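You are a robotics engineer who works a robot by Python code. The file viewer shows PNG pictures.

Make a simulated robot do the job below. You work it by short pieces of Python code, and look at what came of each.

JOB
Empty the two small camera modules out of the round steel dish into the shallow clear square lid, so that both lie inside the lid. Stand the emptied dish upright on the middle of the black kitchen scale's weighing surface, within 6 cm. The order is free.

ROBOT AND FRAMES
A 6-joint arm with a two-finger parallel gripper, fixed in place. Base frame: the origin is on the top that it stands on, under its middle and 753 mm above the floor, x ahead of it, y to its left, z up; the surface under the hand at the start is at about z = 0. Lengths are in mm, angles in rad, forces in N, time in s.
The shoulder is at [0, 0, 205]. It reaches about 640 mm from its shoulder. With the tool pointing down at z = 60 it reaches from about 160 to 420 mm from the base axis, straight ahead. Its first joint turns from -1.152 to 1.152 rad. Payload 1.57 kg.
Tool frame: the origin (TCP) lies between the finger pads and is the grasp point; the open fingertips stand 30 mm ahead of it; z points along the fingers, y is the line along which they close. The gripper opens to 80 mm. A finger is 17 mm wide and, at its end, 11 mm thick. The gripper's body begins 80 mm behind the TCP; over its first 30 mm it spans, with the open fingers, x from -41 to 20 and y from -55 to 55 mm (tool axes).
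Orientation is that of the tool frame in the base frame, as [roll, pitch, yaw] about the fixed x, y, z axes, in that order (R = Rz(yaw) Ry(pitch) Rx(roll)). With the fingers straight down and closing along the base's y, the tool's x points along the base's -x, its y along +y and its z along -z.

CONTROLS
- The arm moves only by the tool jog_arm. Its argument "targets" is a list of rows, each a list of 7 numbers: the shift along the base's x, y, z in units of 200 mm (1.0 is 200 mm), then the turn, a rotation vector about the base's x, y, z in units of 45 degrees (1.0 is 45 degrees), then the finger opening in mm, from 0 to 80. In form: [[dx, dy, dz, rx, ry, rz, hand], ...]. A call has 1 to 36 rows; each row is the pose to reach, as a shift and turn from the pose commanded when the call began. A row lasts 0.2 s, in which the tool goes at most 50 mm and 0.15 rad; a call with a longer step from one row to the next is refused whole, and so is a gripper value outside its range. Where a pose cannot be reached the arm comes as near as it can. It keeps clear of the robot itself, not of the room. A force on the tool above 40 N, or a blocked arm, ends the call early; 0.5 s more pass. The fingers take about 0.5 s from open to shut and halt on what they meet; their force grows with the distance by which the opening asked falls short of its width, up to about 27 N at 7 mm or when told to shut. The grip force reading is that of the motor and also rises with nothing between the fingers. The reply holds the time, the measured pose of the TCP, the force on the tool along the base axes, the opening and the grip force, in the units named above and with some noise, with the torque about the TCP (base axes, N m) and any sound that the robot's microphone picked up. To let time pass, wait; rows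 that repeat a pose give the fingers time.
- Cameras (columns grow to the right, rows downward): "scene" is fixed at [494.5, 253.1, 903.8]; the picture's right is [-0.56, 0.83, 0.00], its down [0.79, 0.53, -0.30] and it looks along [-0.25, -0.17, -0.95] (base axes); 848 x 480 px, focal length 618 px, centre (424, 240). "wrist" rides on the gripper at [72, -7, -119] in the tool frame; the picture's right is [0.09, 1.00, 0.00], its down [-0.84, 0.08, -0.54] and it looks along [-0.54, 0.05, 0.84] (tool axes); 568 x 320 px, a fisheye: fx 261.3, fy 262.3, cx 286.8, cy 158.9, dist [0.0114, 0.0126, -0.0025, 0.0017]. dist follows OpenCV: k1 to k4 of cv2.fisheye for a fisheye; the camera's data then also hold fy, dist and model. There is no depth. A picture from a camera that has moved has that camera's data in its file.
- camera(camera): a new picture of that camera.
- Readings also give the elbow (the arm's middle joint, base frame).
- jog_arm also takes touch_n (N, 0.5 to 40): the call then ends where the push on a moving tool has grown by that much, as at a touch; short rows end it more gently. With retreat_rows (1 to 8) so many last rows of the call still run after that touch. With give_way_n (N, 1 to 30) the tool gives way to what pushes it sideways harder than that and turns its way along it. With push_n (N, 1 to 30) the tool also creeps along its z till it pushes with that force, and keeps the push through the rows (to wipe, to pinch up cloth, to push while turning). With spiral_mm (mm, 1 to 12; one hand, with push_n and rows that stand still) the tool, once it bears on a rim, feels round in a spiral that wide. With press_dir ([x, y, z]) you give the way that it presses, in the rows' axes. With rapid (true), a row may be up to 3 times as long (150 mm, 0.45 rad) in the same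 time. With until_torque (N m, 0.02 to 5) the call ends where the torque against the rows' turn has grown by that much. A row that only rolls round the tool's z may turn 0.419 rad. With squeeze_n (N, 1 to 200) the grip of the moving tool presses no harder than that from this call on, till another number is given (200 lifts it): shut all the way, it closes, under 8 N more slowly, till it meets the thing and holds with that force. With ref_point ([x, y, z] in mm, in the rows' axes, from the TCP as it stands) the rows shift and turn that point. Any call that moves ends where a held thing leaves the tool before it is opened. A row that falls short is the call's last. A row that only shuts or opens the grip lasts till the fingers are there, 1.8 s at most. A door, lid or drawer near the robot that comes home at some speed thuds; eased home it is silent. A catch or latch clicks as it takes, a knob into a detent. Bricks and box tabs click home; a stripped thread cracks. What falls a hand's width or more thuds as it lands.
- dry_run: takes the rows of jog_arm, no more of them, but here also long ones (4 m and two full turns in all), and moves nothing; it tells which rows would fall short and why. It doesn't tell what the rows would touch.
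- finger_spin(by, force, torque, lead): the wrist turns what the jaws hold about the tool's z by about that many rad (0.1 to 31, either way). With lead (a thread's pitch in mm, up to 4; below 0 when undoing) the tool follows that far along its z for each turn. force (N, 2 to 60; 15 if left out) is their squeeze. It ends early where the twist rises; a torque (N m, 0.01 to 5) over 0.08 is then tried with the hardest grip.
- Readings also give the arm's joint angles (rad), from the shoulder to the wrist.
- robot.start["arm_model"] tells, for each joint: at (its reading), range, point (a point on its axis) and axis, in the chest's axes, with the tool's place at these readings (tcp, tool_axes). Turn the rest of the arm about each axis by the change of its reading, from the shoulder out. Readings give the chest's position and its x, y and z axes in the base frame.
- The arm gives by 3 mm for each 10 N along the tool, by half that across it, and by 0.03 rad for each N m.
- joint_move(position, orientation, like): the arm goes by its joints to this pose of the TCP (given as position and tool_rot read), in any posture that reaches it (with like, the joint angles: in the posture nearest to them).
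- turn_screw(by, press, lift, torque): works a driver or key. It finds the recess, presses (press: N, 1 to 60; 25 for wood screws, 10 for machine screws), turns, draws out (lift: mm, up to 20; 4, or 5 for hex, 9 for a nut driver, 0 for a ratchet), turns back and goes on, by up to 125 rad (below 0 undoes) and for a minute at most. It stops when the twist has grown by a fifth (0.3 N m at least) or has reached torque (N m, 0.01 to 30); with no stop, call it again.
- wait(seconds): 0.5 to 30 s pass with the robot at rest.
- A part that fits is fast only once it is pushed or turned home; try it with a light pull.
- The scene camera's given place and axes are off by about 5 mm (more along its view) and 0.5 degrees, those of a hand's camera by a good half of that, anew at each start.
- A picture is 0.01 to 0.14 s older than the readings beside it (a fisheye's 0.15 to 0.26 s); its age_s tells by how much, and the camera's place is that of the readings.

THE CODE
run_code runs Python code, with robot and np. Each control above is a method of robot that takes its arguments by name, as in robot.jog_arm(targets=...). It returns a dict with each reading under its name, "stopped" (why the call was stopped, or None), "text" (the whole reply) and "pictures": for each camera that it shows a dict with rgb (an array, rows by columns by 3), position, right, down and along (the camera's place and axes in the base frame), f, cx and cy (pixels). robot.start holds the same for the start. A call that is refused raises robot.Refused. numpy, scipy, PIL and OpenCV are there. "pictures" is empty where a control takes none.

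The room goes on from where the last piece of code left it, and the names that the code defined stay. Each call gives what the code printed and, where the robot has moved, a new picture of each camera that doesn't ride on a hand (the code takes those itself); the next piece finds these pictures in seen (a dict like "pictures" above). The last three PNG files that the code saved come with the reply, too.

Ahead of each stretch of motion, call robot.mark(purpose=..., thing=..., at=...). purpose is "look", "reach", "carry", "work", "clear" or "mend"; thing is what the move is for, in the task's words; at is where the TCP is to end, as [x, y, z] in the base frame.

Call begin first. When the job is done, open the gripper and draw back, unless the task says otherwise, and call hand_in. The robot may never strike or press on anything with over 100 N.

Request:
begin()

```text
The code runs in /workdir/runs/start0.
clock: 0.0
position: [283.8, 46.3, 199.3]
tool_rot: [-3.141, 0.0, 3.14]
wrist_force: [0.3, -0.6, 0.4]
ft_torque: [-0.02, 0.07, 0.0]
finger_gap: 79.8
gripper_force: 0.2
joint angles: [-0.302, 0.305, 0.0, 1.393, 0.0, 1.443, 0.302]
elbow: [88.3, 27.9, 416.3]
chest position: [-0.1, 0.0, 204.7]
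chest axes: [[1.0, 0.0, 0.0], [0.0, 1.0, 0.0], [0.0, 0.0, 1.0]]
at 0 s; pictures: scene
```

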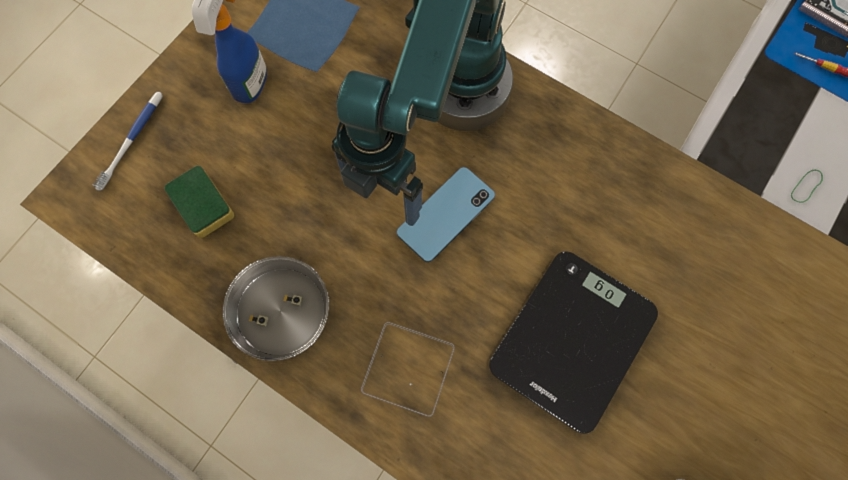

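```python
from PIL import Image
import cv2
print(robot.start.keys())
print(robot.start['text'])
print(robot.start['arm_model'])
s=robot.camera(camera='scene')['pictures']['scene']
w=robot.camera(camera='wrist')['pictures']['wrist']
print({k:v for k,v in s.items() if k!='rgb'})
print({k:v for k,v in w.items() if k!='rgb'})
def crop(p,box,sc,name):
    im=Image.fromarray(np.asarray(p['rgb'] if isinstance(p,dict) else p).astype('uint8')).crop(box)
    im.resize((im.width*sc,im.height*sc),Image.LANCZOS).save(name)
crop(s,(200,240,480,430),4,'a.png')
crop(s,(460,230,680,450),4,'b.png')
crop(w,(0,0,568,320),2,'c.png')
```

```text
dict_keys(['stopped', 'text', 'clock', 'position', 'tool_rot', 'wrist_force', 'ft_torque', 'finger_gap', 'gripper_force', 'joint angles', 'elbow', 'chest position', 'chest axes', 'pictures', 'arm_model'])
clock: 0.0
position: [283.8, 46.3, 199.3]
tool_rot: [-3.141, 0.0, 3.14]
wrist_force: [0.3, -0.6, 0.4]
ft_torque: [-0.02, 0.07, 0.0]
finger_gap: 79.8
gripper_force: 0.2
joint angles: [-0.302, 0.305, 0.0, 1.393, 0.0, 1.443, 0.302]
elbow: [88.3, 27.9, 416.3]
chest position: [-0.1, 0.0, 204.7]
chest axes: [[1.0, 0.0, 0.0], [0.0, 1.0, 0.0], [0.0, 0.0, 1.0]]
{'at': [-0.30229, 0.30578, 0.0, 1.39312, 0.0, 1.44251, 0.30229], 'range': [[-1.11701, 1.11701], [-1.46608, 2.05949], [0.0, 0.0], [0.03491, 2.56563], [-2.86234, 2.86234], [-2.00713, 2.00713], [-3.00197, 3.00197]], 'point': [[0.0, 0.0, -105.0], [0.0, 0.0, 0.0], [19.6, 6.1, 64.9], [86.5, 27.0, 209.2], [147.9, 46.1, 224.6], [284.4, 46.4, 207.8], [284.4, 46.4, 148.8]], 'axis': [[0.0, 0.0, -1.0], [-0.2978, 0.9546, 0.0], [0.0, 0.0, 0.0], [-0.2978, 0.9546, 0.0], [0.9468, 0.2953, -0.1278], [-0.2978, 0.9546, -0.0001], [0.0001, 0.0, -1.0]], 'slides': [False, False, False, False, False, False, False], 'tcp': [284.4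, 46.4, -6.2], 'tool_axes': [[-1.0, 0.0, -0.0001], [0.0, 1.0, 0.0], [0.0001, 0.0, -1.0]]}
{'position': array([494.5, 253.1, 903.8]), 'right': array([-0.5572,  0.8303,  0.    ]), 'down': array([ 0.7927,  0.532 , -0.2978]), 'along': array([-0.2473, -0.166 , -0.9546]), 'f': 618.4, 'cx': 424.0, 'cy': 240.0, 'age_s': 0.045}
{'position': array([211.5,  39. , 317.4]), 'right': array([-9.140e-02,  9.958e-01, -5.000e-04]), 'down': array([0.8365, 0.077 , 0.5425]), 'along': array([ 0.5403,  0.0492, -0.8401]), 'f': 261.3, 'cx': 286.8, 'cy': 158.9, 'fy': 262.3, 'dist': array([ 0.0114,  0.0126, -0.0025,  0.0017]), 'model': 'fisheye', 'age_s': 0.218}
at 0 s; pictures: a.png, b.png, c.png
```

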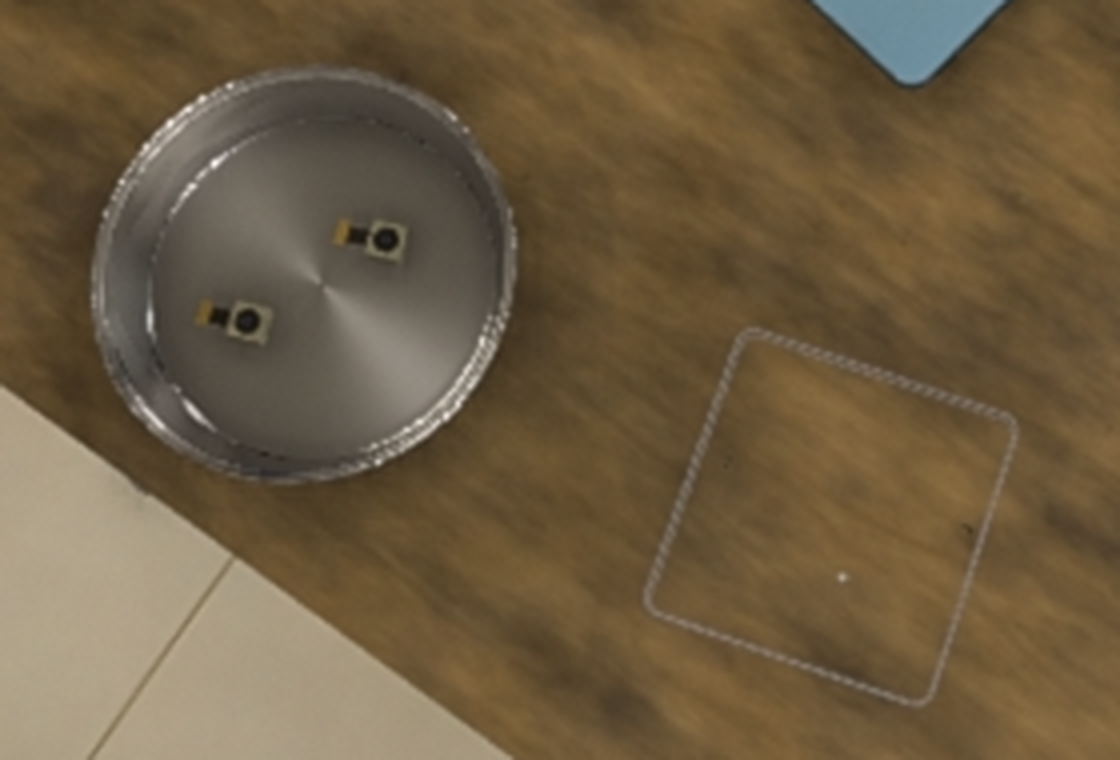

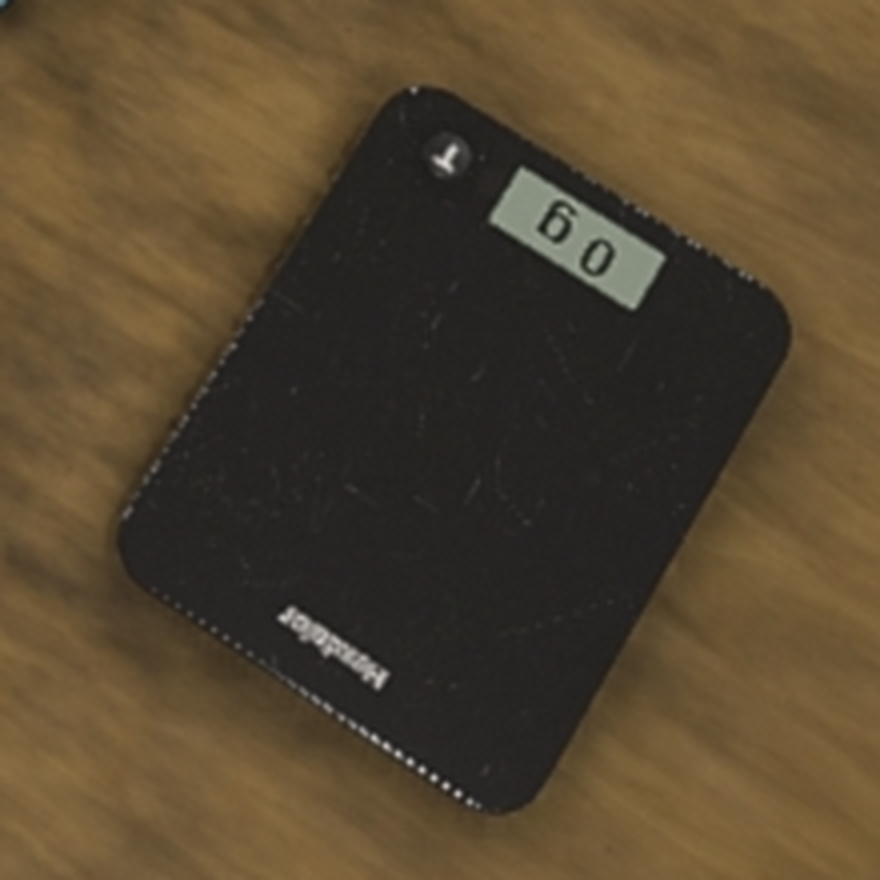

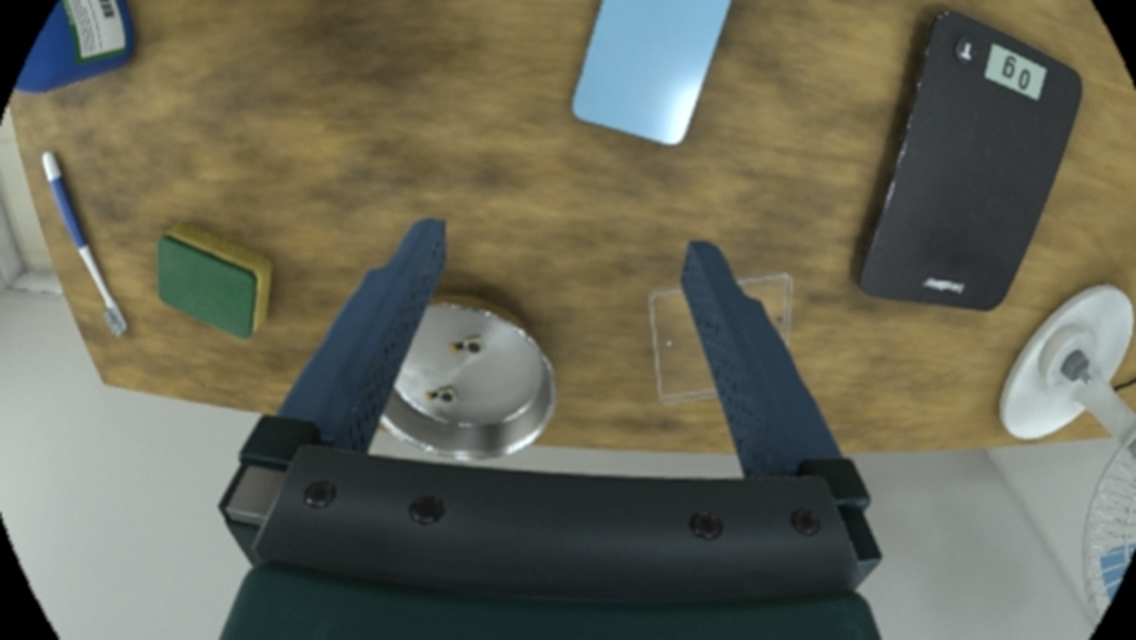

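```python
def ray(p,u,v):
    if p.get('model')=='fisheye':
        K=np.array([[p['f'],0,p['cx']],[0,p['fy'],p['cy']],[0,0,1]])
        x,y=cv2.fisheye.undistortPoints(np.array([[[u,v]]],float),K,np.array(p['dist'],float))[0,0]
    else:
        x=(u-p['cx'])/p['f'];y=(v-p['cy'])/p['f']
    d=x*np.array(p['right'])+y*np.array(p['down'])+np.array(p['along'])
    return np.array(p['position'],float),d/np.linalg.norm(d)
def onz(p,u,v,z):
    o,d=ray(p,u,v);return o+d*(z-o[2])/d[2]
def proj(p,X):
    X=np.atleast_2d(X)-np.array(p['position'])
    c=np.stack([X@p['right'],X@p['down'],X@p['along']],1)
    if p.get('model')=='fisheye':
        r=np.hypot(c[:,0],c[:,1]);t=np.arctan2(r,c[:,2]);k=p['dist']
        td=t*(1+k[0]*t**2+k[1]*t**4+k[2]*t**6+k[3]*t**8)
        return np.stack([p['cx']+p['f']*td*c[:,0]/r,p['cy']+p['fy']*td*c[:,1]/r],1)
    return np.stack([p['cx']+p['f']*c[:,0]/c[:,2],p['cy']+p['f']*c[:,1]/c[:,2]],1)
def tri(*obs):
    A=np.zeros((3,3));b=np.zeros(3);R=[]
    for p,u,v in obs:
        o,d=ray(p,u,v);M=np.eye(3)-np.outer(d,d);A+=M;b+=M@o;R.append((M,o))
    X=np.linalg.solve(A,b)
    return X.round(1),[round(float(np.linalg.norm(M@(X-o))),1) for M,o in R]
np.set_printoptions(suppress=True,precision=2)
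s0,w0=s,w
A=lambda x,y:(200+x/4-.5,240+y/4-.5)
B=lambda x,y:(460+x/4-.5,230+y/4-.5)
C=lambda x,y:(x/2-.5,y/2-.5)
print('m1',tri((s,*A(386,240)),(w,*C(473,346))))
print('m2',tri((s,*A(248,322)),(w,*C(447,395))))
print('T',tri((s,*B(448,156)),(w,*C(965,50))))
print('lid c',tri((s,*A(745,325)),(w,*C(650,292))),tri((s,*A(1020,415)),(w,*C(792,273))),tri((s,*A(643,610)),(w,*C(661,403))))
for q in [(745,325),(1020,415),(928,710),(643,610)]: print(onz(s,*A(*q),8))
for q in [(405,70),(810,305),(515,835),(100,560)]: print(onz(s,*B(*q),20))
print(onz(s,*A(320,285),2))
crop(w,(170,130,300,250),8,'a.png')
crop(s,(215,250,340,370),8,'b.png')
crop(w,(300,120,420,220),8,'c.png')
```

```text
m1 (array([443.9, -13.1,   2.8]), [3.3, 3.3])
m2 (array([496.2, -36.4,   2.1]), [3.0, 3.0])
T (array([173.8, 305.7,  -3.4]), [1.3, 1.3])
lid c (array([394.8, 114. , -14.1]), [2.8, 2.8]) (array([366.1, 218.6, -11.5]), [2.1, 2.1]) (array([500.3, 142.4, -12.7]), [3.2, 3.2])
[395.92 119.75   8.  ]
[367.46 220.79   8.  ]
[471.09 249.95   8.  ]
[498.84 147.79   8.  ]
[160.95 274.9   20.  ]
[156.25 441.39  20.  ]
[375.69 442.54  20.  ]
[376.47 276.25  20.  ]
[470.41 -19.76   2.  ]
at 0 s; pictures: a.png, b.png, c.png
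```

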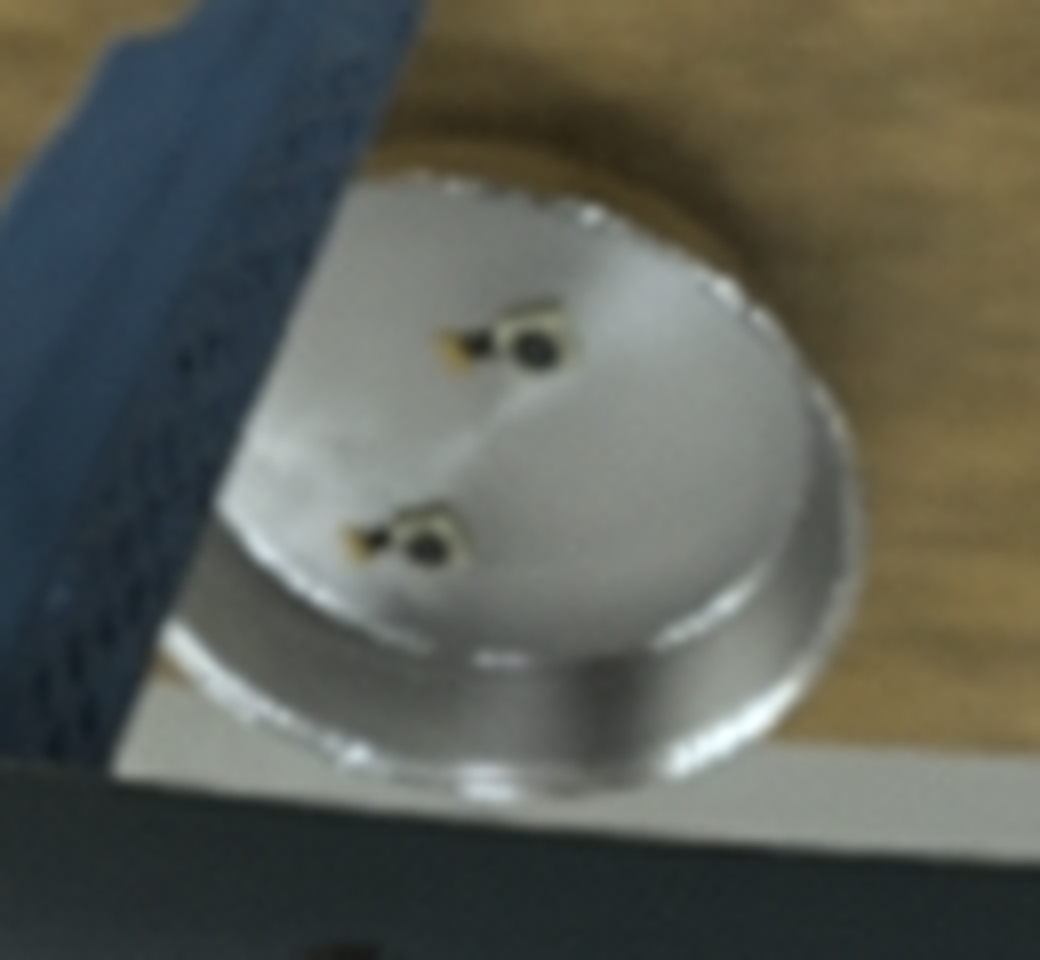

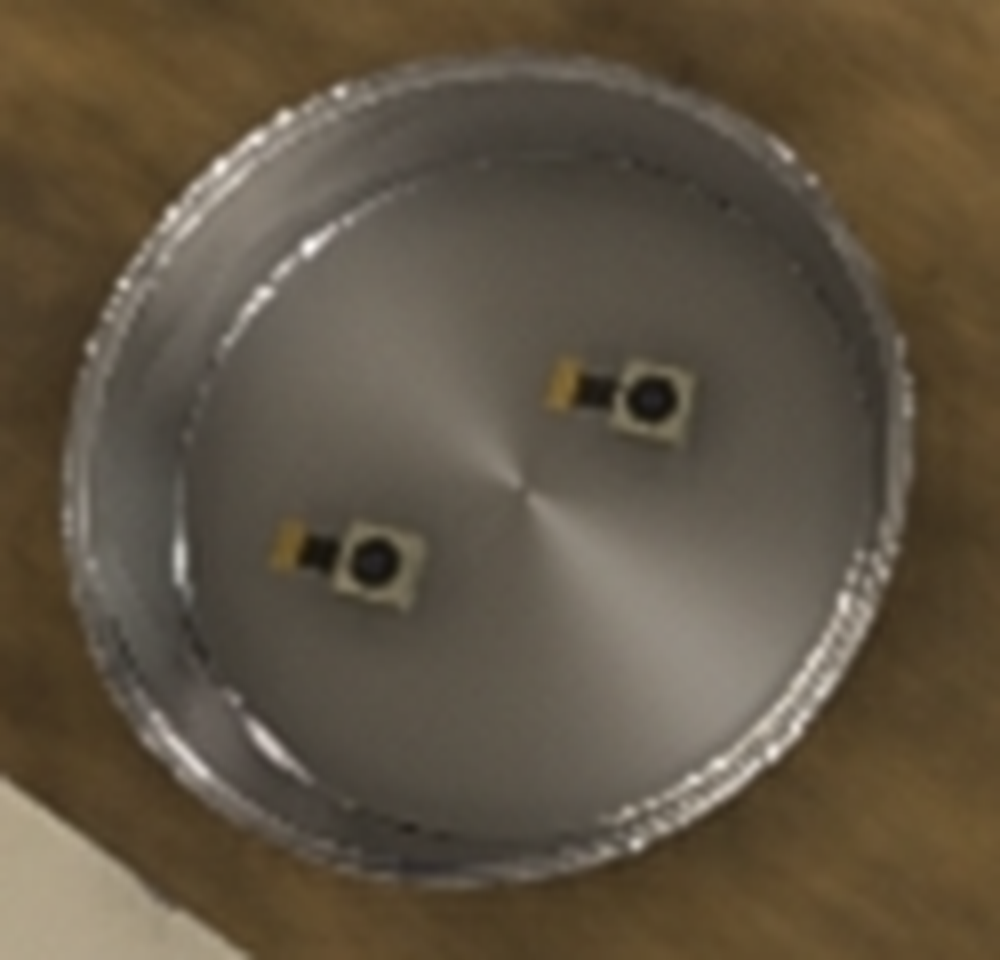

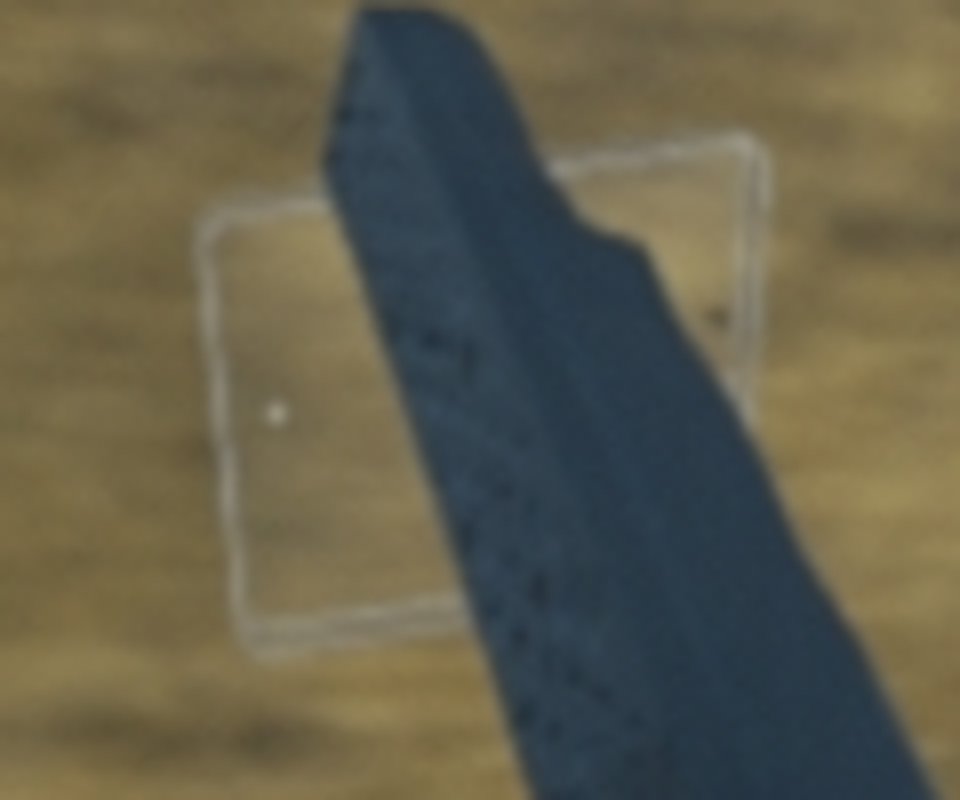

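```python
from scipy.optimize import least_squares
from scipy.spatial.transform import Rotation as Ro, Slerp
S8=lambda x,y:(215+x/8-.5,250+y/8-.5)
W8=lambda x,y:(170+x/8-.5,130+y/8-.5)
rim_s=[S8(*q) for q in [(520,50),(700,92),(800,160),(880,280),(914,410),(895,560),(780,755),(640,852),(450,888),(300,858),(150,750),(80,610),(62,490),(88,345),(170,205),(340,87)]]
flo_s=[S8(*q) for q in [(560,157),(725,203),(800,268),(870,420),(410,828),(265,742),(180,560),(190,430),(260,298),(315,243),(420,182)]]
rim_w=[W8(*q) for q in [(450,138),(600,165),(720,245),(830,400),(865,530),(830,660),(700,768),(500,800),(340,765),(165,648)]]
flo_w=[W8(*q) for q in [(230,520),(320,598),(500,660),(720,605),(800,500)]]
def circ(P):
    P=np.array(P)[:,:2]
    r=least_squares(lambda x:np.linalg.norm(P-x[:2],axis=1)-x[2],[*P.mean(0),70]);return r.x,r.fun.std().round(2)
for z in [20,25,30,35,40,45]:
    print(z,circ([onz(s,*q,z) for q in rim_s]),circ([onz(w,*q,z) for q in rim_w]))
for z in [0,3,6]:
    print(z,circ([onz(s,*q,z) for q in flo_s]),circ([onz(w,*q,z) for q in flo_w]))
print('fan base',[onz(w,*C(*q),10) for q in [(1003,400),(1105,287),(1030,437),(1065,365)]],ray(w,*C(1087,540)))
for a,b in [((652,400),(565,385)),((374,563),(288,546))]:
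    p,q=onz(s,*S8(*a),8),onz(s,*S8(*b),3);d=q-p;print(p,q,np.degrees(np.arctan2(d[1],d[0])))
print([onz(s,*S8(*q),6) for q in [(625,360),(697,370),(682,443),(608,432)]])
print([onz(s,*S8(*q),6) for q in [(350,520),(425,533),(407,608),(332,593)]])
print('lid w',[onz(w,*C(*q),8) for q in [(650,292),(792,273),(661,403)]])
print('scale w',[onz(w,*C(*q),20) for q in [(940,5),(1088,70),(1000,312),(858,295)]])
```

```text
20 (array([469.48, -22.68,  77.03]), np.float64(0.33)) (array([472.38, -30.6 ,  81.06]), np.float64(1.71))
25 (array([469.62, -21.12,  76.59]), np.float64(0.32)) (array([467.99, -29.43,  79.7 ]), np.float64(1.68))
30 (array([469.76, -19.56,  76.16]), np.float64(0.32)) (array([463.6 , -28.26,  78.33]), np.float64(1.65))
35 (array([469.9 , -18.  ,  75.72]), np.float64(0.32)) (array([459.22, -27.09,  76.97]), np.float64(1.62))
40 (array([470.05, -16.44,  75.29]), np.float64(0.32)) (array([454.83, -25.92,  75.61]), np.float64(1.59))
45 (array([470.19, -14.88,  74.85]), np.float64(0.32)) (array([450.45, -24.75,  74.24]), np.float64(1.57))
0 (array([469.9 , -19.03,  64.08]), np.float64(0.19)) (array([467.84, -26.79,  63.9 ]), np.float64(0.18))
3 (array([469.98, -18.13,  63.86]), np.float64(0.18)) (array([465.41, -26.17,  63.3 ]), np.float64(0.18))
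6 (array([470.06, -17.23,  63.65]), np.float64(0.18)) (array([462.99, -25.55,  62.69]), np.float64(0.18))
fan base [array([468.03, 509.57,  10.  ]), array([323.11, 581.01,  10.  ]), array([525.2, 610. ,  10. ]), array([419.47, 585.82,  10.  ])] (array([211.5,  39. , 317.4]), array([ 0.49,  0.84, -0.24]))
[443.76  -8.08   8.  ] [450.21 -24.64   3.  ] -68.72463871529553
[496.06 -31.77   8.  ] [502.39 -48.42   3.  ] -69.17942214390685
[array([440.44, -17.39,   6.  ]), array([434.52,  -5.18,   6.  ]), array([446.97,   0.82,   6.  ]), array([452.93, -11.74,   6.  ])]
[array([492.27, -41.  ,   6.  ]), array([486.51, -28.1 ,   6.  ]), array([499.21, -22.27,   6.  ]), array([504.67, -35.34,   6.  ])]
lid w [array([383.99, 106.72,   8.  ]), array([358.23, 206.44,   8.  ]), array([483.82, 133.38,   8.  ])]
scale w [array([156.17, 257.72,  20.  ]), array([150.8 , 414.35,  20.  ]), array([362.57, 417.71,  20.  ]), array([363.52, 259.27,  20.  ])]
at 0 s; pictures: none, as the robot has not moved
```

```python
def Rtool(xaz,tilt=0,taz=0):
    a=np.radians(xaz);x=np.array([np.cos(a),np.sin(a),0]);z=np.array([0,0,-1.]);R=np.stack([x,np.cross(z,x),z],1)
    t=np.radians(taz);ax=np.cross(z,[np.cos(t),np.sin(t),0])
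    return Ro.from_rotvec(ax*np.radians(tilt))*Ro.from_matrix(R)
def tcp(tip,R): return np.array(tip,float)-30*R.as_matrix()[:,2]
cmd={'p':np.array([284.2,46.4,199.0]),'R':Rtool(180),'g':80.}
def row(p,R,g): return [*((np.array(p)-cmd['p'])/200),*((R*cmd['R'].inv()).as_rotvec()/(np.pi/4)),float(g)]
Rg=Rtool(90,15,0);Rp=Rtool(190,15,100);Rm=Rtool(215.5,20,35.5)
L=[((385,-24,70),Rg),((401,-24,10),Rg),((395,-24,70),Rg),((287,291,70),Rp),((287,291,28),Rp),((270,330,20),Rtool(215.5,10,35.5)),((284,385,20),Rm),((284,385,80),Rm),((425,165,3),Rm),((425,205,3),Rm)]
print(robot.dry_run(targets=[row(tcp(t,R),R,30) for t,R in L])['text'])
```

```text
every row is in reach
at 0 s; pictures: scene
```

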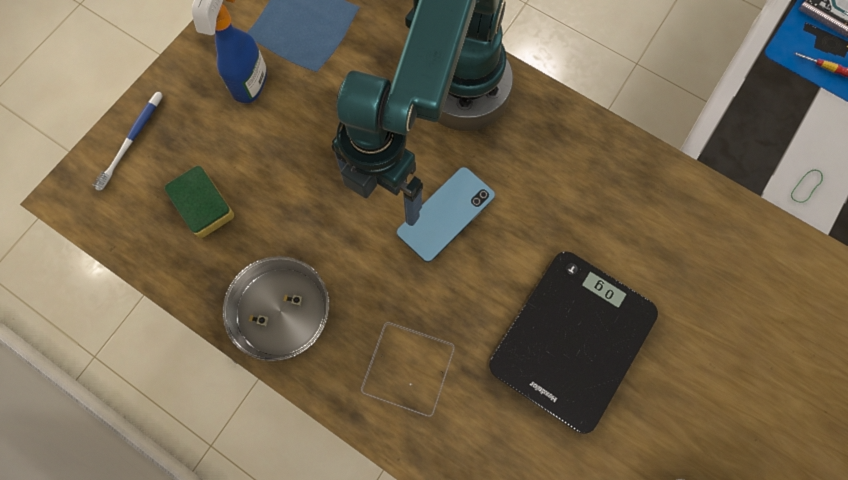

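```python
from math import comb
def plan(p,R=None,g=None,via=(),vmax=40,wmax=0.14,nmin=2,gspan=(0,1),rspan=(0,1)):
    R=cmd['R'] if R is None else R; g=cmd['g'] if g is None else g
    P=np.array([cmd['p'],*via,p],float);m=len(P)-1
    sl=Slerp([0,1],Ro.concatenate([cmd['R'],R]))
    for n in range(nmin,37):
        t=np.arange(n+1)/n;u=0.5*t+0.5*(3*t*t-2*t**3)
        pts=sum(comb(m,i)*((1-u)**(m-i)*u**i)[:,None]*P[i] for i in range(m+1))
        Rs=sl(np.clip((u-rspan[0])/(rspan[1]-rspan[0]),0,1))
        if np.linalg.norm(np.diff(pts,axis=0),axis=1).max()<=vmax and (Rs[1:]*Rs[:-1].inv()).magnitude().max()<=wmax:break
    gs=cmd['g']+(g-cmd['g'])*np.clip((u-gspan[0])/(gspan[1]-gspan[0]),0,1)
    return [row(pts[i],Rs[i],gs[i]) for i in range(1,n+1)],R,g
log=[]
def go(p,R=None,g=None,kw={},**k):
    rows,R,g=plan(p,R,g,**k)
    r=robot.jog_arm(targets=rows,**kw)
    if r['stopped']: cmd.update(p=np.array(r['position'],float),R=Ro.from_euler('xyz',r['tool_rot']),g=g)
    else: cmd.update(p=np.array(p,float),R=R,g=g)
    print(r['text']);print('aim',np.array(p),'rot err',(Ro.from_euler('xyz',r['tool_rot'])*R.inv()).as_rotvec()*57.3);log.append(r);return r
views=[]
def wpic(name='w.png'):
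    r=robot.camera(camera='wrist');p=r['pictures']['wrist'];views.append(p);crop(p,(0,0,568,320),2,name);return p
views.append(w0)
robot.mark(purpose='reach',thing='round steel dish',at=list(tcp((401,-24,10),Rg)))
go(tcp((388,-24,58),Rg),Rg,34)
w1=wpic()
```

```text
clock: 3.6
position: [379.9, -25.1, 87.2]
tool_rot: [2.874, 0.001, 1.572]
wrist_force: [0.7, 0.7, 0.4]
ft_torque: [0.03, 0.02, 0.0]
finger_gap: 34.0
gripper_force: 0.1
joint angles: [-0.049, 0.599, 0.0, 1.555, -0.021, 0.723, 1.632]
elbow: [143.9, 7.4, 378.2]
joints allow a turn about the tool's z of: [1.396, -4.538]
chest position: [-0.1, 0.0, 204.7]
chest axes: [[1.0, 0.0, 0.0], [0.0, 1.0, 0.0], [0.0, 0.0, 1.0]]
aim [380.24 -24.    86.98] rot err [-0.06 -0.33  0.07]
at 4 s; pictures: scene, w.png
```

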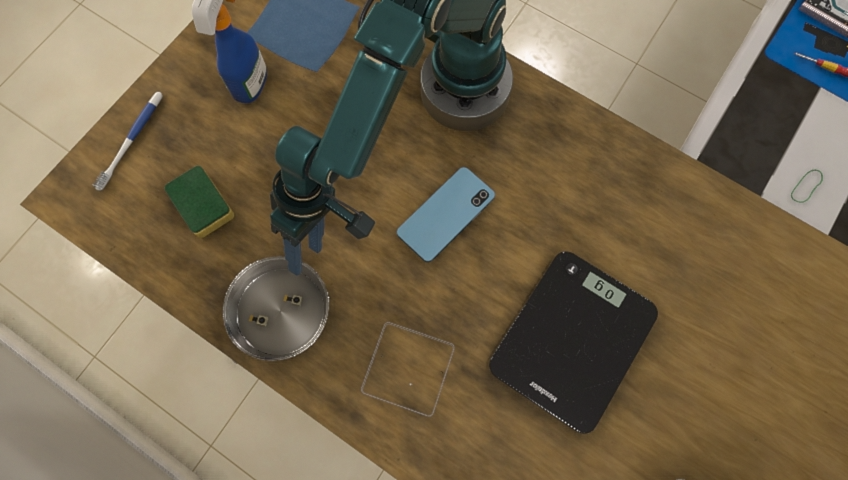

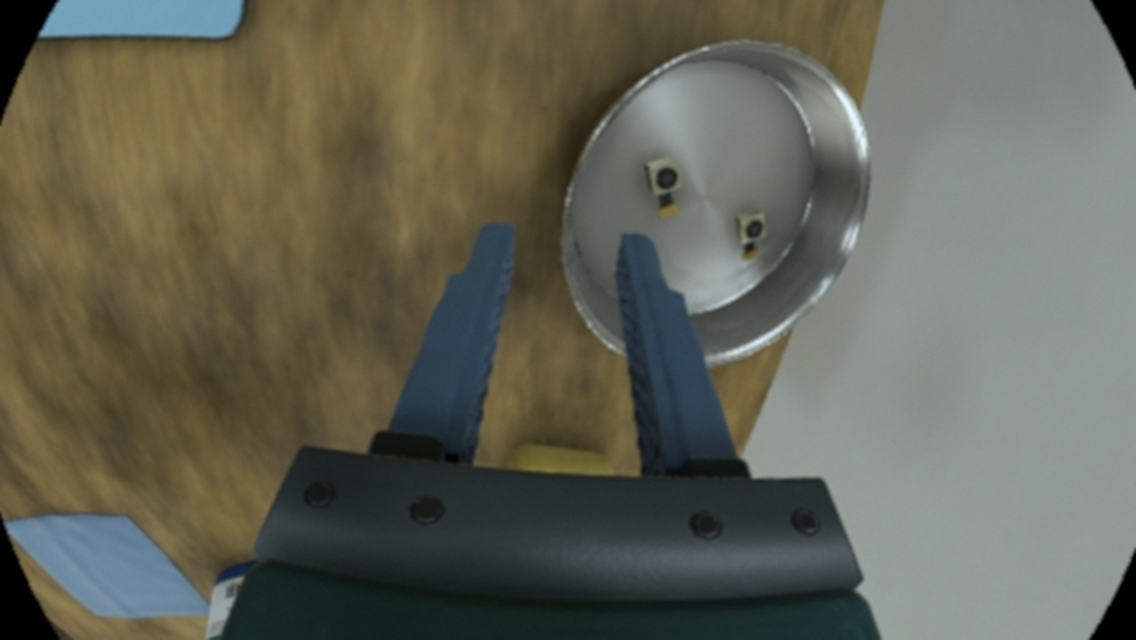

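```python
def avg(cam,n=6):
    ps=[robot.camera(camera=cam)['pictures'][cam] for _ in range(n)]
    p=dict(ps[0]);p['rgb']=np.mean([q['rgb'] for q in ps],0)
    for k in ['position','right','down','along']:p[k]=np.mean([q[k] for q in ps],0)
    return p
w1=avg('wrist');views[-1]=w1;s1=avg('scene')
crop(w1,(270,10,450,190),6,'a.png')
crop(w1,(220,95,350,175),8,'b.png')
r=log[-1];Rr=Ro.from_euler('xyz',r['tool_rot'])
for y in(-17,17):
    for x in (8.5,0,-8.5):
        q=proj(w1,np.array(r['position'])+Rr.apply([x,y,30]))[0];print(x,y,q,(q+.5-[220,95])*8)
print('m1',tri((w0,*C(473,346)),(w1,*C(667,178))),tri((s,*A(386,240)),(w1,*C(667,178))))
print('m2',tri((w0,*C(447,395)),(w1,*C(754,229))),tri((s,*A(248,322)),(w1,*C(754,229))))
```

```text
8.5 -17 [262.01 110.93] [340.05 131.43]
0 -17 [261.37 123.25] [334.96 230.01]
-8.5 -17 [260.8  135.05] [330.38 324.39]
8.5 17 [316.09 115.53] [772.73 168.26]
0 17 [314.23 127.63] [757.81 265.07]
-8.5 17 [312.41 139.22] [743.29 357.77]
m1 (array([440. , -15.3,   9.7]), [0.2, 0.2]) (array([443.2, -13.6,   3. ]), [3.9, 3.9])
m2 (array([489.3, -37.4,  11.9]), [0.7, 0.7]) (array([495.4, -36.7,   4.7]), [4.1, 4.1])
at 4 s; pictures: a.png, b.png
```

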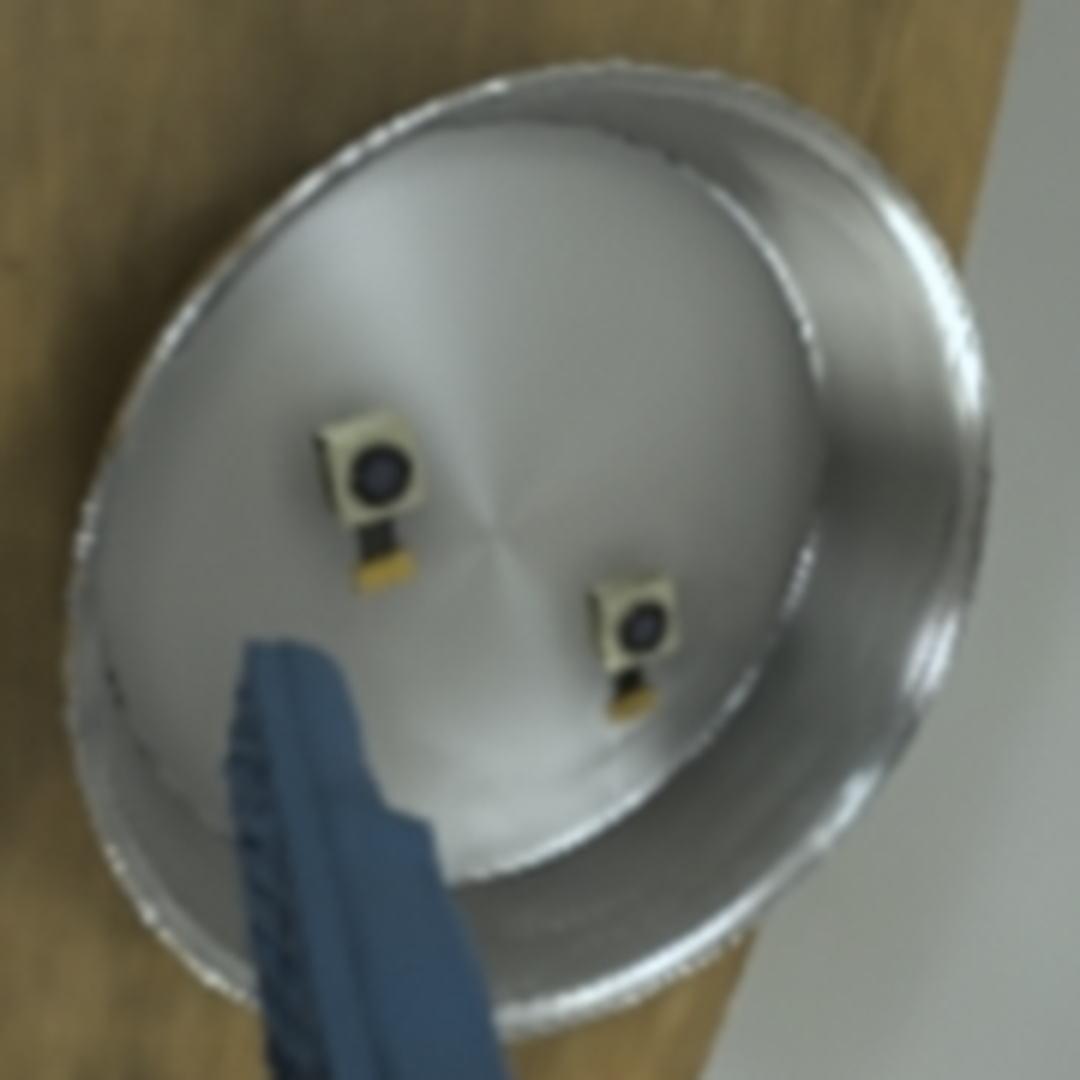

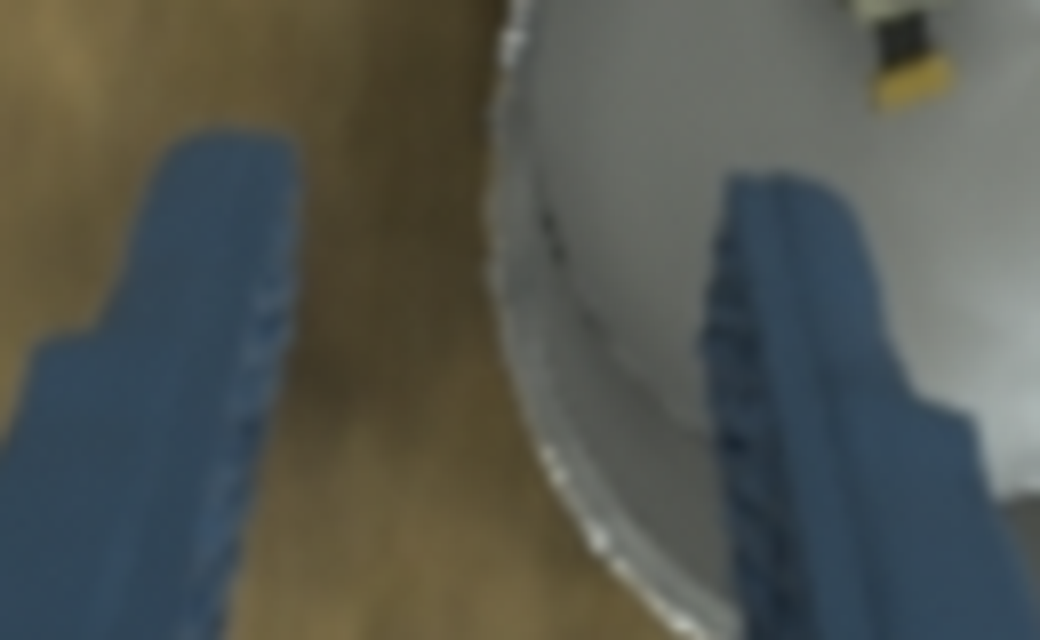

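```python
def camR(p): return np.stack([p['right'],p['down'],p['along']],1)
# nominal mount from view 1
Rm_c=Rr.as_matrix().T@camR(w1); tm_c=Rr.inv().apply(w1['position']-np.array(r['position']));print(tm_c)
def corr(p,x):
    q=dict(p);R=camR(p);q['position']=np.array(p['position'])+R@x[:3]
    R2=R@Ro.from_rotvec(np.radians(x[3:6])).as_matrix();q['right'],q['down'],q['along']=R2.T;return q
wt=dict(w1);wt['position']=tm_c;wt['right'],wt['down'],wt['along']=Rm_c.T
Z=lambda x0,y0,k:(lambda x,y:(x0+x/k-.5,y0+y/k-.5))
a6=Z(270,10,6);b8=Z(220,95,8);c8=Z(300,120,8)
tips=[([8.5,-17,30],b8(297,133)),([-8.5,-17,30],b8(291,325)),([8.5,17,30],b8(729,174)),([-8.5,17,30],b8(699,352)),([8.5,-40,30],C(445,221)),([8.5,40,30],c8(358,8)),([-8.5,40,30],c8(322,165))]
rim_w1=[a6(*q) for q in [(620,60),(750,82),(860,150),(950,260),(992,420),(978,600),(930,705),(860,812),(740,938),(620,1010),(530,1036),(220,995),(145,920),(85,800),(63,680),(78,535),(150,362),(280,200),(400,112),(500,77)]]
flo_w1=[a6(*q) for q in [(500,122),(600,130),(725,200),(808,330),(825,450),(800,585),(735,705),(625,810),(500,872)]]
pts={'m1':[(s,S8(652,400)),(w0,W8(537,350)),(w1,a6(382,473))],
     'm2':[(s,S8(374,563)),(w0,W8(428,549)),(w1,a6(645,626))],
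     't1':[(s,S8(565,385)),(w0,W8(455,352)),(w1,a6(386,573))],
     't2':[(s,S8(288,546)),(w0,W8(356,545)),(w1,a6(631,704))],
     'T':[(s,B(448,156)),(w0,C(965,50))],
     'd1':[(s,B(522,167)),(w0,C(993,44))],'d2':[(s,B(666,259)),(w0,C(1047,68))],'d3':[(s,B(636,311)),(w0,C(1039,100))],'d4':[(s,B(489,219)),(w0,C(985,77))],
     'l1':[(s,A(748,331)),(w0,c8(212,220))],'l2':[(s,A(1013,420)),(w0,c8(755,148))],'l3':[(s,A(650,607)),(w0,c8(252,642))]}
names=list(pts)
def res(x):
    xs,xw=x[:6],x[6:12];cx,cy,zr,rr,zf,rf=x[12:18];P=x[18:].reshape(-1,3)
    cc=lambda p:corr(p,xw if p.get('model')=='fisheye' else xs)
    o=[xs/[5,5,10,.5,.5,.5],xw/[3,3,5,.3,.3,.3],[(zf-1.5)/2]]
    for X,q in tips:o.append((proj(cc(wt),X)[0]-q)/.6)
    for n,X in zip(names,P):
        for p,q in pts[n]:o.append((proj(cc(p),X)[0]-q)/.6)
    for p,Q,z,rad,sg in[(s,rim_s,zr,rr,1),(s,flo_s,zf,rf,1),(w0,rim_w[3:],zr,rr,1.5),(w0,flo_w,zf,rf,1.5),(w1,rim_w1,zr,rr,.7),(w1,flo_w1,zf,rf,1)]:
        pc=cc(p);o.append([(np.linalg.norm(onz(pc,*q,z)[:2]-[cx,cy])-rad)/sg for q in Q])
    o.append((proj(cc(s),[cx,cy,zf])[0]-S8(524,488))/.8);o.append((proj(cc(w1),[cx,cy,zf])[0]-a6(494,540))/1)
    return np.concatenate(o)
x0=np.r_[np.zeros(12),468,-24,32,76,2,64,np.ravel([tri(*[(p,*q) for p,q in pts[n]])[0] for n in names])]
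f=least_squares(res,x0,loss='soft_l1');xs,xw=f.x[:6],f.x[6:12]
print(xs,xw,f.x[12:18],f.fun.std(),np.abs(f.fun).max())
for n,X in zip(names,f.x[18:].reshape(-1,3)):print(n,X)
print(np.sqrt(np.diag(np.linalg.inv(f.jac.T@f.jac))))
```

```text
[  71.33   -7.13 -121.17]
[ 0.2  -0.91 -2.31  0.21 -0.27  0.5 ] [ 5.71 -0.76 -4.15 -0.38 -0.73 -0.1 ] [468.42 -26.5   33.86  76.34   4.24  64.19] 0.621091650491319 3.1736694616684247
m1 [442.65 -14.3   12.  ]
m2 [494.79 -38.27  12.05]
t1 [448.82 -31.64   6.63]
t2 [500.94 -55.58   5.94]
T [175.99 300.91   4.36]
d1 [163.85 326.34   2.74]
d2 [163.71 388.59   0.85]
d3 [188.69 388.1    2.76]
d4 [188.6  325.66   3.69]
l1 [394.92 113.5   -4.56]
l2 [368.58 213.19  -3.57]
l3 [496.49 140.25  -5.89]
[4.11 4.25 5.78 0.27 0.27 0.35 0.54 0.57 0.93 0.17 0.16 0.24 1.19 0.89
 1.97 0.66 2.23 0.6  1.3  0.97 2.68 1.67 1.22 2.51 1.28 1.11 2.63 1.65
 1.35 2.54 1.75 3.59 4.79 1.9  3.93 4.87 2.14 4.62 5.02 1.97 4.42 4.74
 1.77 3.78 4.72 1.49 0.97 3.24 1.74 1.74 3.7  2.23 1.1  3.36]
at 4 s; pictures: none, as the robot has not moved
```

```python
for i in range(4):
    r=robot.camera(camera='wrist');p=r['pictures']['wrist'];print(p['position'],p['along']*100,p['right']*100)
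print(r['text'],r.keys())
print(w1['position'])
r=robot.wait(seconds=0.5);print(r['text'])
```

```text
[340.9  46.3 202.1] [ 26.99 -53.85 -79.82] [96.05  9.21 26.27]
[340.9  46.3 202.1] [ 26.99 -53.85 -79.82] [96.05  9.21 26.27]
[340.9  46.3 202.1] [ 26.99 -53.85 -79.82] [96.05  9.21 26.27]
[340.9  46.3 202.1] [ 26.99 -53.85 -79.82] [96.05  9.21 26.27]
taken dict_keys(['stopped', 'text', 'taken', 'pictures'])
[340.9  46.3 202.1]
clock: 4.1
position: [379.8, -25.0, 87.1]
tool_rot: [2.874, 0.003, 1.574]
wrist_force: [0.5, -0.1, -0.1]
mean force: [-0.18, 0.36, 0.18]
ft_torque: [-0.04, -0.02, 0.0]
finger_gap: 34.0
gripper_force: 0.0
joint angles: [-0.049, 0.597, 0.0, 1.557, -0.021, 0.721, 1.632]
elbow: [143.9, 7.4, 378.2]
chest position: [-0.1, 0.0, 204.7]
chest axes: [[1.0, 0.0, 0.0], [0.0, 1.0, 0.0], [0.0, 0.0, 1.0]]
at 4 s; pictures: scene
```

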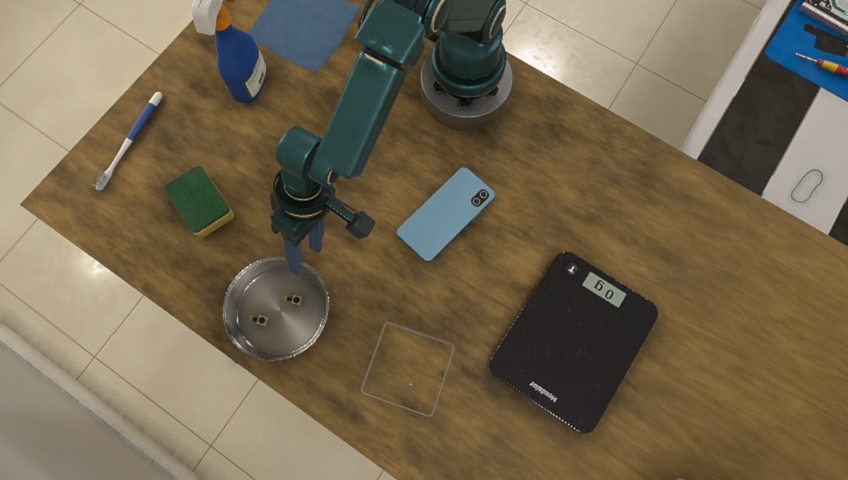

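```python
am=robot.start['arm_model']
def fk(q):
    p=np.array(am['tcp']);R=Ro.from_matrix(np.array(am['tool_axes']).T)
    for i in range(6,-1,-1):
        Q=Ro.from_rotvec(np.array(am['axis'][i])*(q[i]-am['at'][i]));c=np.array(am['point'][i]);p=Q.apply(p-c)+c;R=Q*R
    return p+[0,0,205],R
for rr in [robot.start,log[-1],r]:
    p,R=fk(rr['joint angles']);print(p,rr['position'],R.as_euler('xyz').round(3)*100,rr['tool_rot'])
Rmount=Rtool(180).as_matrix().T@camR(w0);Rmount=Ro.from_matrix(Rmount).as_matrix();tmount=np.array([72,-7,-119.])
print((Ro.from_matrix(Rmount).inv()*Ro.from_matrix(Rm_c)).as_rotvec()*57.3)
def fixed(p,pos):
    q=dict(p);Rt=camR(p)@Rmount.T;q['position']=np.array(pos)+Rt@tmount;q['Rt']=Rt;q['tcp']=np.array(pos);return q
w0r,w1r=dict(w0),dict(w1)
for lab,p0,p1 in [('fk',fk(robot.start['joint angles'])[0],fk(r['joint angles'])[0]),('read',robot.start['position'],r['position'])]:
    w0.update(fixed(w0r,p0));w1.update(fixed(w1r,p1));wt['position']=tmount;wt['right'],wt['down'],wt['along']=Rmount.T
    f=least_squares(res,x0,loss='soft_l1');xs,xw=f.x[:6],f.x[6:12]
    print(lab,xs,xw,f.x[12:18],f.fun.std(),np.abs(f.fun).max())
    print({n:X for n,X in zip(names,f.x[18:].reshape(-1,3))})
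```

```text
[284.34  46.3  199.05] [283.8, 46.3, 199.3] [314.1   0.  314.2] [-3.141, 0.0, 3.14]
[379.58 -24.75  86.42] [379.9, -25.1, 87.2] [287.7   0.2 157.2] [2.874, 0.001, 1.572]
[379.64 -24.74  86.83] [379.8, -25.0, 87.1] [287.5   0.1 157.2] [2.874, 0.003, 1.574]
[ 0.16 -0.03  0.03]
fk [-0.3  -1.19 -2.4   0.25 -0.21  0.16] [ 4.29  1.55 -5.58 -0.01 -0.35  0.06] [468.07 -25.18  34.58  76.17   5.05  64.09] 0.5670178648341248 3.209591719411928
{'m1': array([442.15, -12.96,  13.31]), 'm2': array([494.41, -36.83,  12.92]), 't1': array([448.44, -30.24,   7.7 ]), 't2': array([500.66, -54.08,   6.67]), 'T': array([175.91, 300.07,  11.45]), 'd1': array([163.83, 325.23,  10.18]), 'd2': array([163.57, 386.97,   8.83]), 'd3': array([188.33, 386.64,  10.43]), 'd4': array([188.37, 324.7 ,  10.83]), 'l1': array([394.09, 114.59,  -1.26]), 'l2': array([367.5 , 213.79,   0.9 ]), 'l3': array([495.23, 141.6 ,  -3.18])}
read [-0.17 -1.23 -4.4   0.25 -0.22  0.19] [ 4.57  1.43 -5.63 -0.06 -0.44  0.04] [468.51 -25.75  34.26  76.38   4.63  64.26] 0.5720945631681563 3.1918854255026003
{'m1': array([442.55, -13.5 ,  12.84]), 'm2': array([494.92, -37.46,  12.51]), 't1': array([448.84, -30.85,   7.24]), 't2': array([501.18, -54.77,   6.24]), 'T': array([175.59, 300.52,  10.54]), 'd1': array([163.48, 325.77,   9.21]), 'd2': array([163.23, 387.71,   7.73]), 'd3': array([188.07, 387.37,   9.36]), 'd4': array([188.09, 325.22,   9.88]), 'l1': array([394.35, 114.44,  -1.99]), 'l2': array([367.7 , 213.93,   0.09]), 'l3': array([495.81, 141.47,  -3.84])}
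at 4 s; pictures: none, as the robot has not moved
```

```python
Rg=Rtool(90,18,0)
robot.mark(purpose='reach',thing='round steel dish',at=list(tcp((400.5,-25,12),Rg)))
r=go(tcp((400.5,-25,12),Rg),Rg,22,vmax=14,kw=dict(touch_n=6))
if not r['stopped']:
    r=go(cmd['p'],g=0,nmin=1)
w2=avg('wrist');crop(w2,(0,0,568,320),2,'w.png');w2=fixed(w2,r['position'])
```

```text
clock: 6.5
position: [390.5, -24.1, 40.8]
tool_rot: [2.828, 0.002, 1.572]
wrist_force: [-0.7, -0.2, -0.3]
ft_torque: [0.03, 0.0, 0.02]
finger_gap: 23.1
gripper_force: 0.0
joint angles: [-0.052, 0.717, 0.0, 1.62, -0.035, 0.492, 1.648]
elbow: [167.1, 11.9, 362.5]
joints allow a turn about the tool's z of: [1.396, -4.538]
chest position: [-0.1, 0.0, 204.7]
chest axes: [[1.0, 0.0, 0.0], [0.0, 1.0, 0.0], [0.0, 0.0, 1.0]]
aim [391.23 -25.    40.53] rot err [-0.11  0.03  0.07]
clock: 7.1
position: [392.6, -23.8, 40.7]
tool_rot: [2.824, 0.0, 1.571]
wrist_force: [1.1, 0.4, 1.7]
mean force: [0.49, -0.29, 0.94]
ft_torque: [0.05, -0.21, -0.12]
finger_gap: 3.7
gripper_force: 27.3
joint angles: [-0.051, 0.716, 0.0, 1.621, -0.035, 0.485, 1.649]
elbow: [166.6, 7.4, 362.3]
joints allow a turn about the tool's z of: [1.396, -4.538]
chest position: [-0.1, 0.0, 204.7]
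chest axes: [[1.0, 0.0, 0.0], [0.0, 1.0, 0.0], [0.0, 0.0, 1.0]]
aim [391.23 -25.    40.53] rot err [ 0.   -0.2   0.01]
at 7 s; pictures: scene, w.png
```

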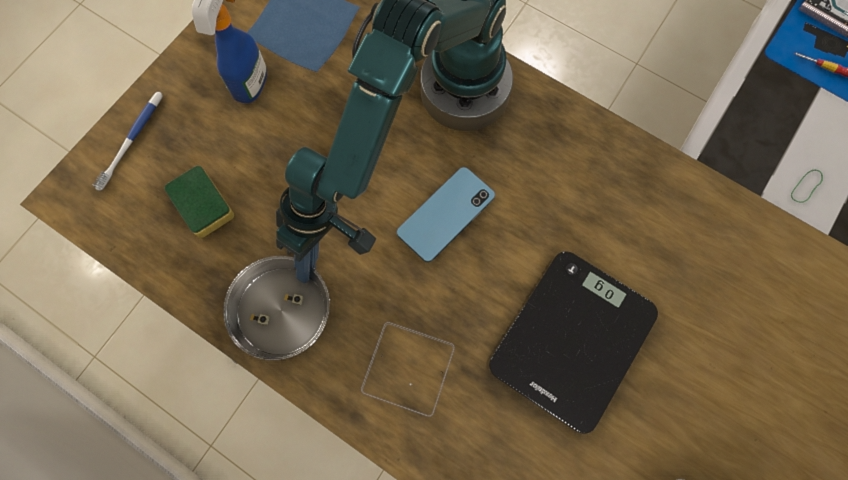

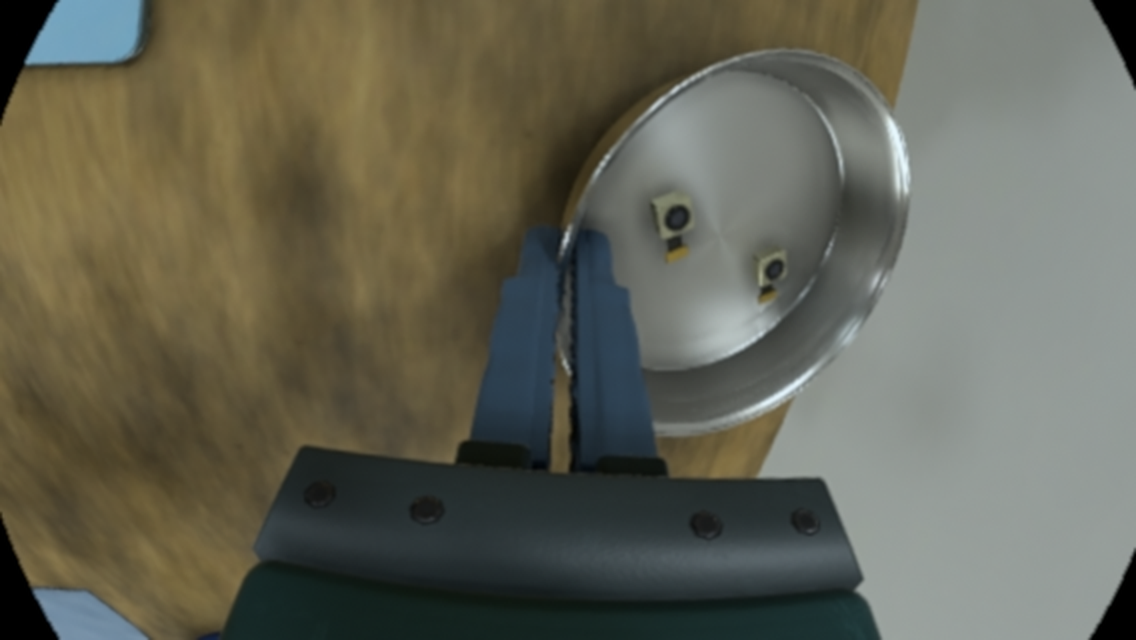

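```python
def dishpts(c,Rd=Ro.identity()):
    a=np.linspace(0,2*np.pi,48,endpoint=False)
    P=np.r_[np.c_[76.3*np.cos(a),76.3*np.sin(a),0*a+29.6],np.c_[64.2*np.cos(a),64.2*np.sin(a),0*a],[[0,0,0],[-25.96,12.25,8.2],[26.4,-11.7,7.9]]]
    return Rd.apply(P)+c
def over(p,X,box,k,name):
    im=Image.fromarray(np.asarray(p['rgb']).astype('uint8')).crop(box);im=np.array(im.resize((im.width*k,im.height*k),Image.LANCZOS))
    if X is not None:
        for q in proj(corr(p,xw if p.get('model')=='fisheye' else xs),X):
            cv2.circle(im,tuple(int(v) for v in (q+.5-box[:2])*k),2,(255,0,0),-1)
    Image.fromarray(im).save(name)
over(w2,dishpts([466.2,-25.2,4.6]),(260,15,470,225),5,'a.png')
```

```text
at 7 s; pictures: a.png
```

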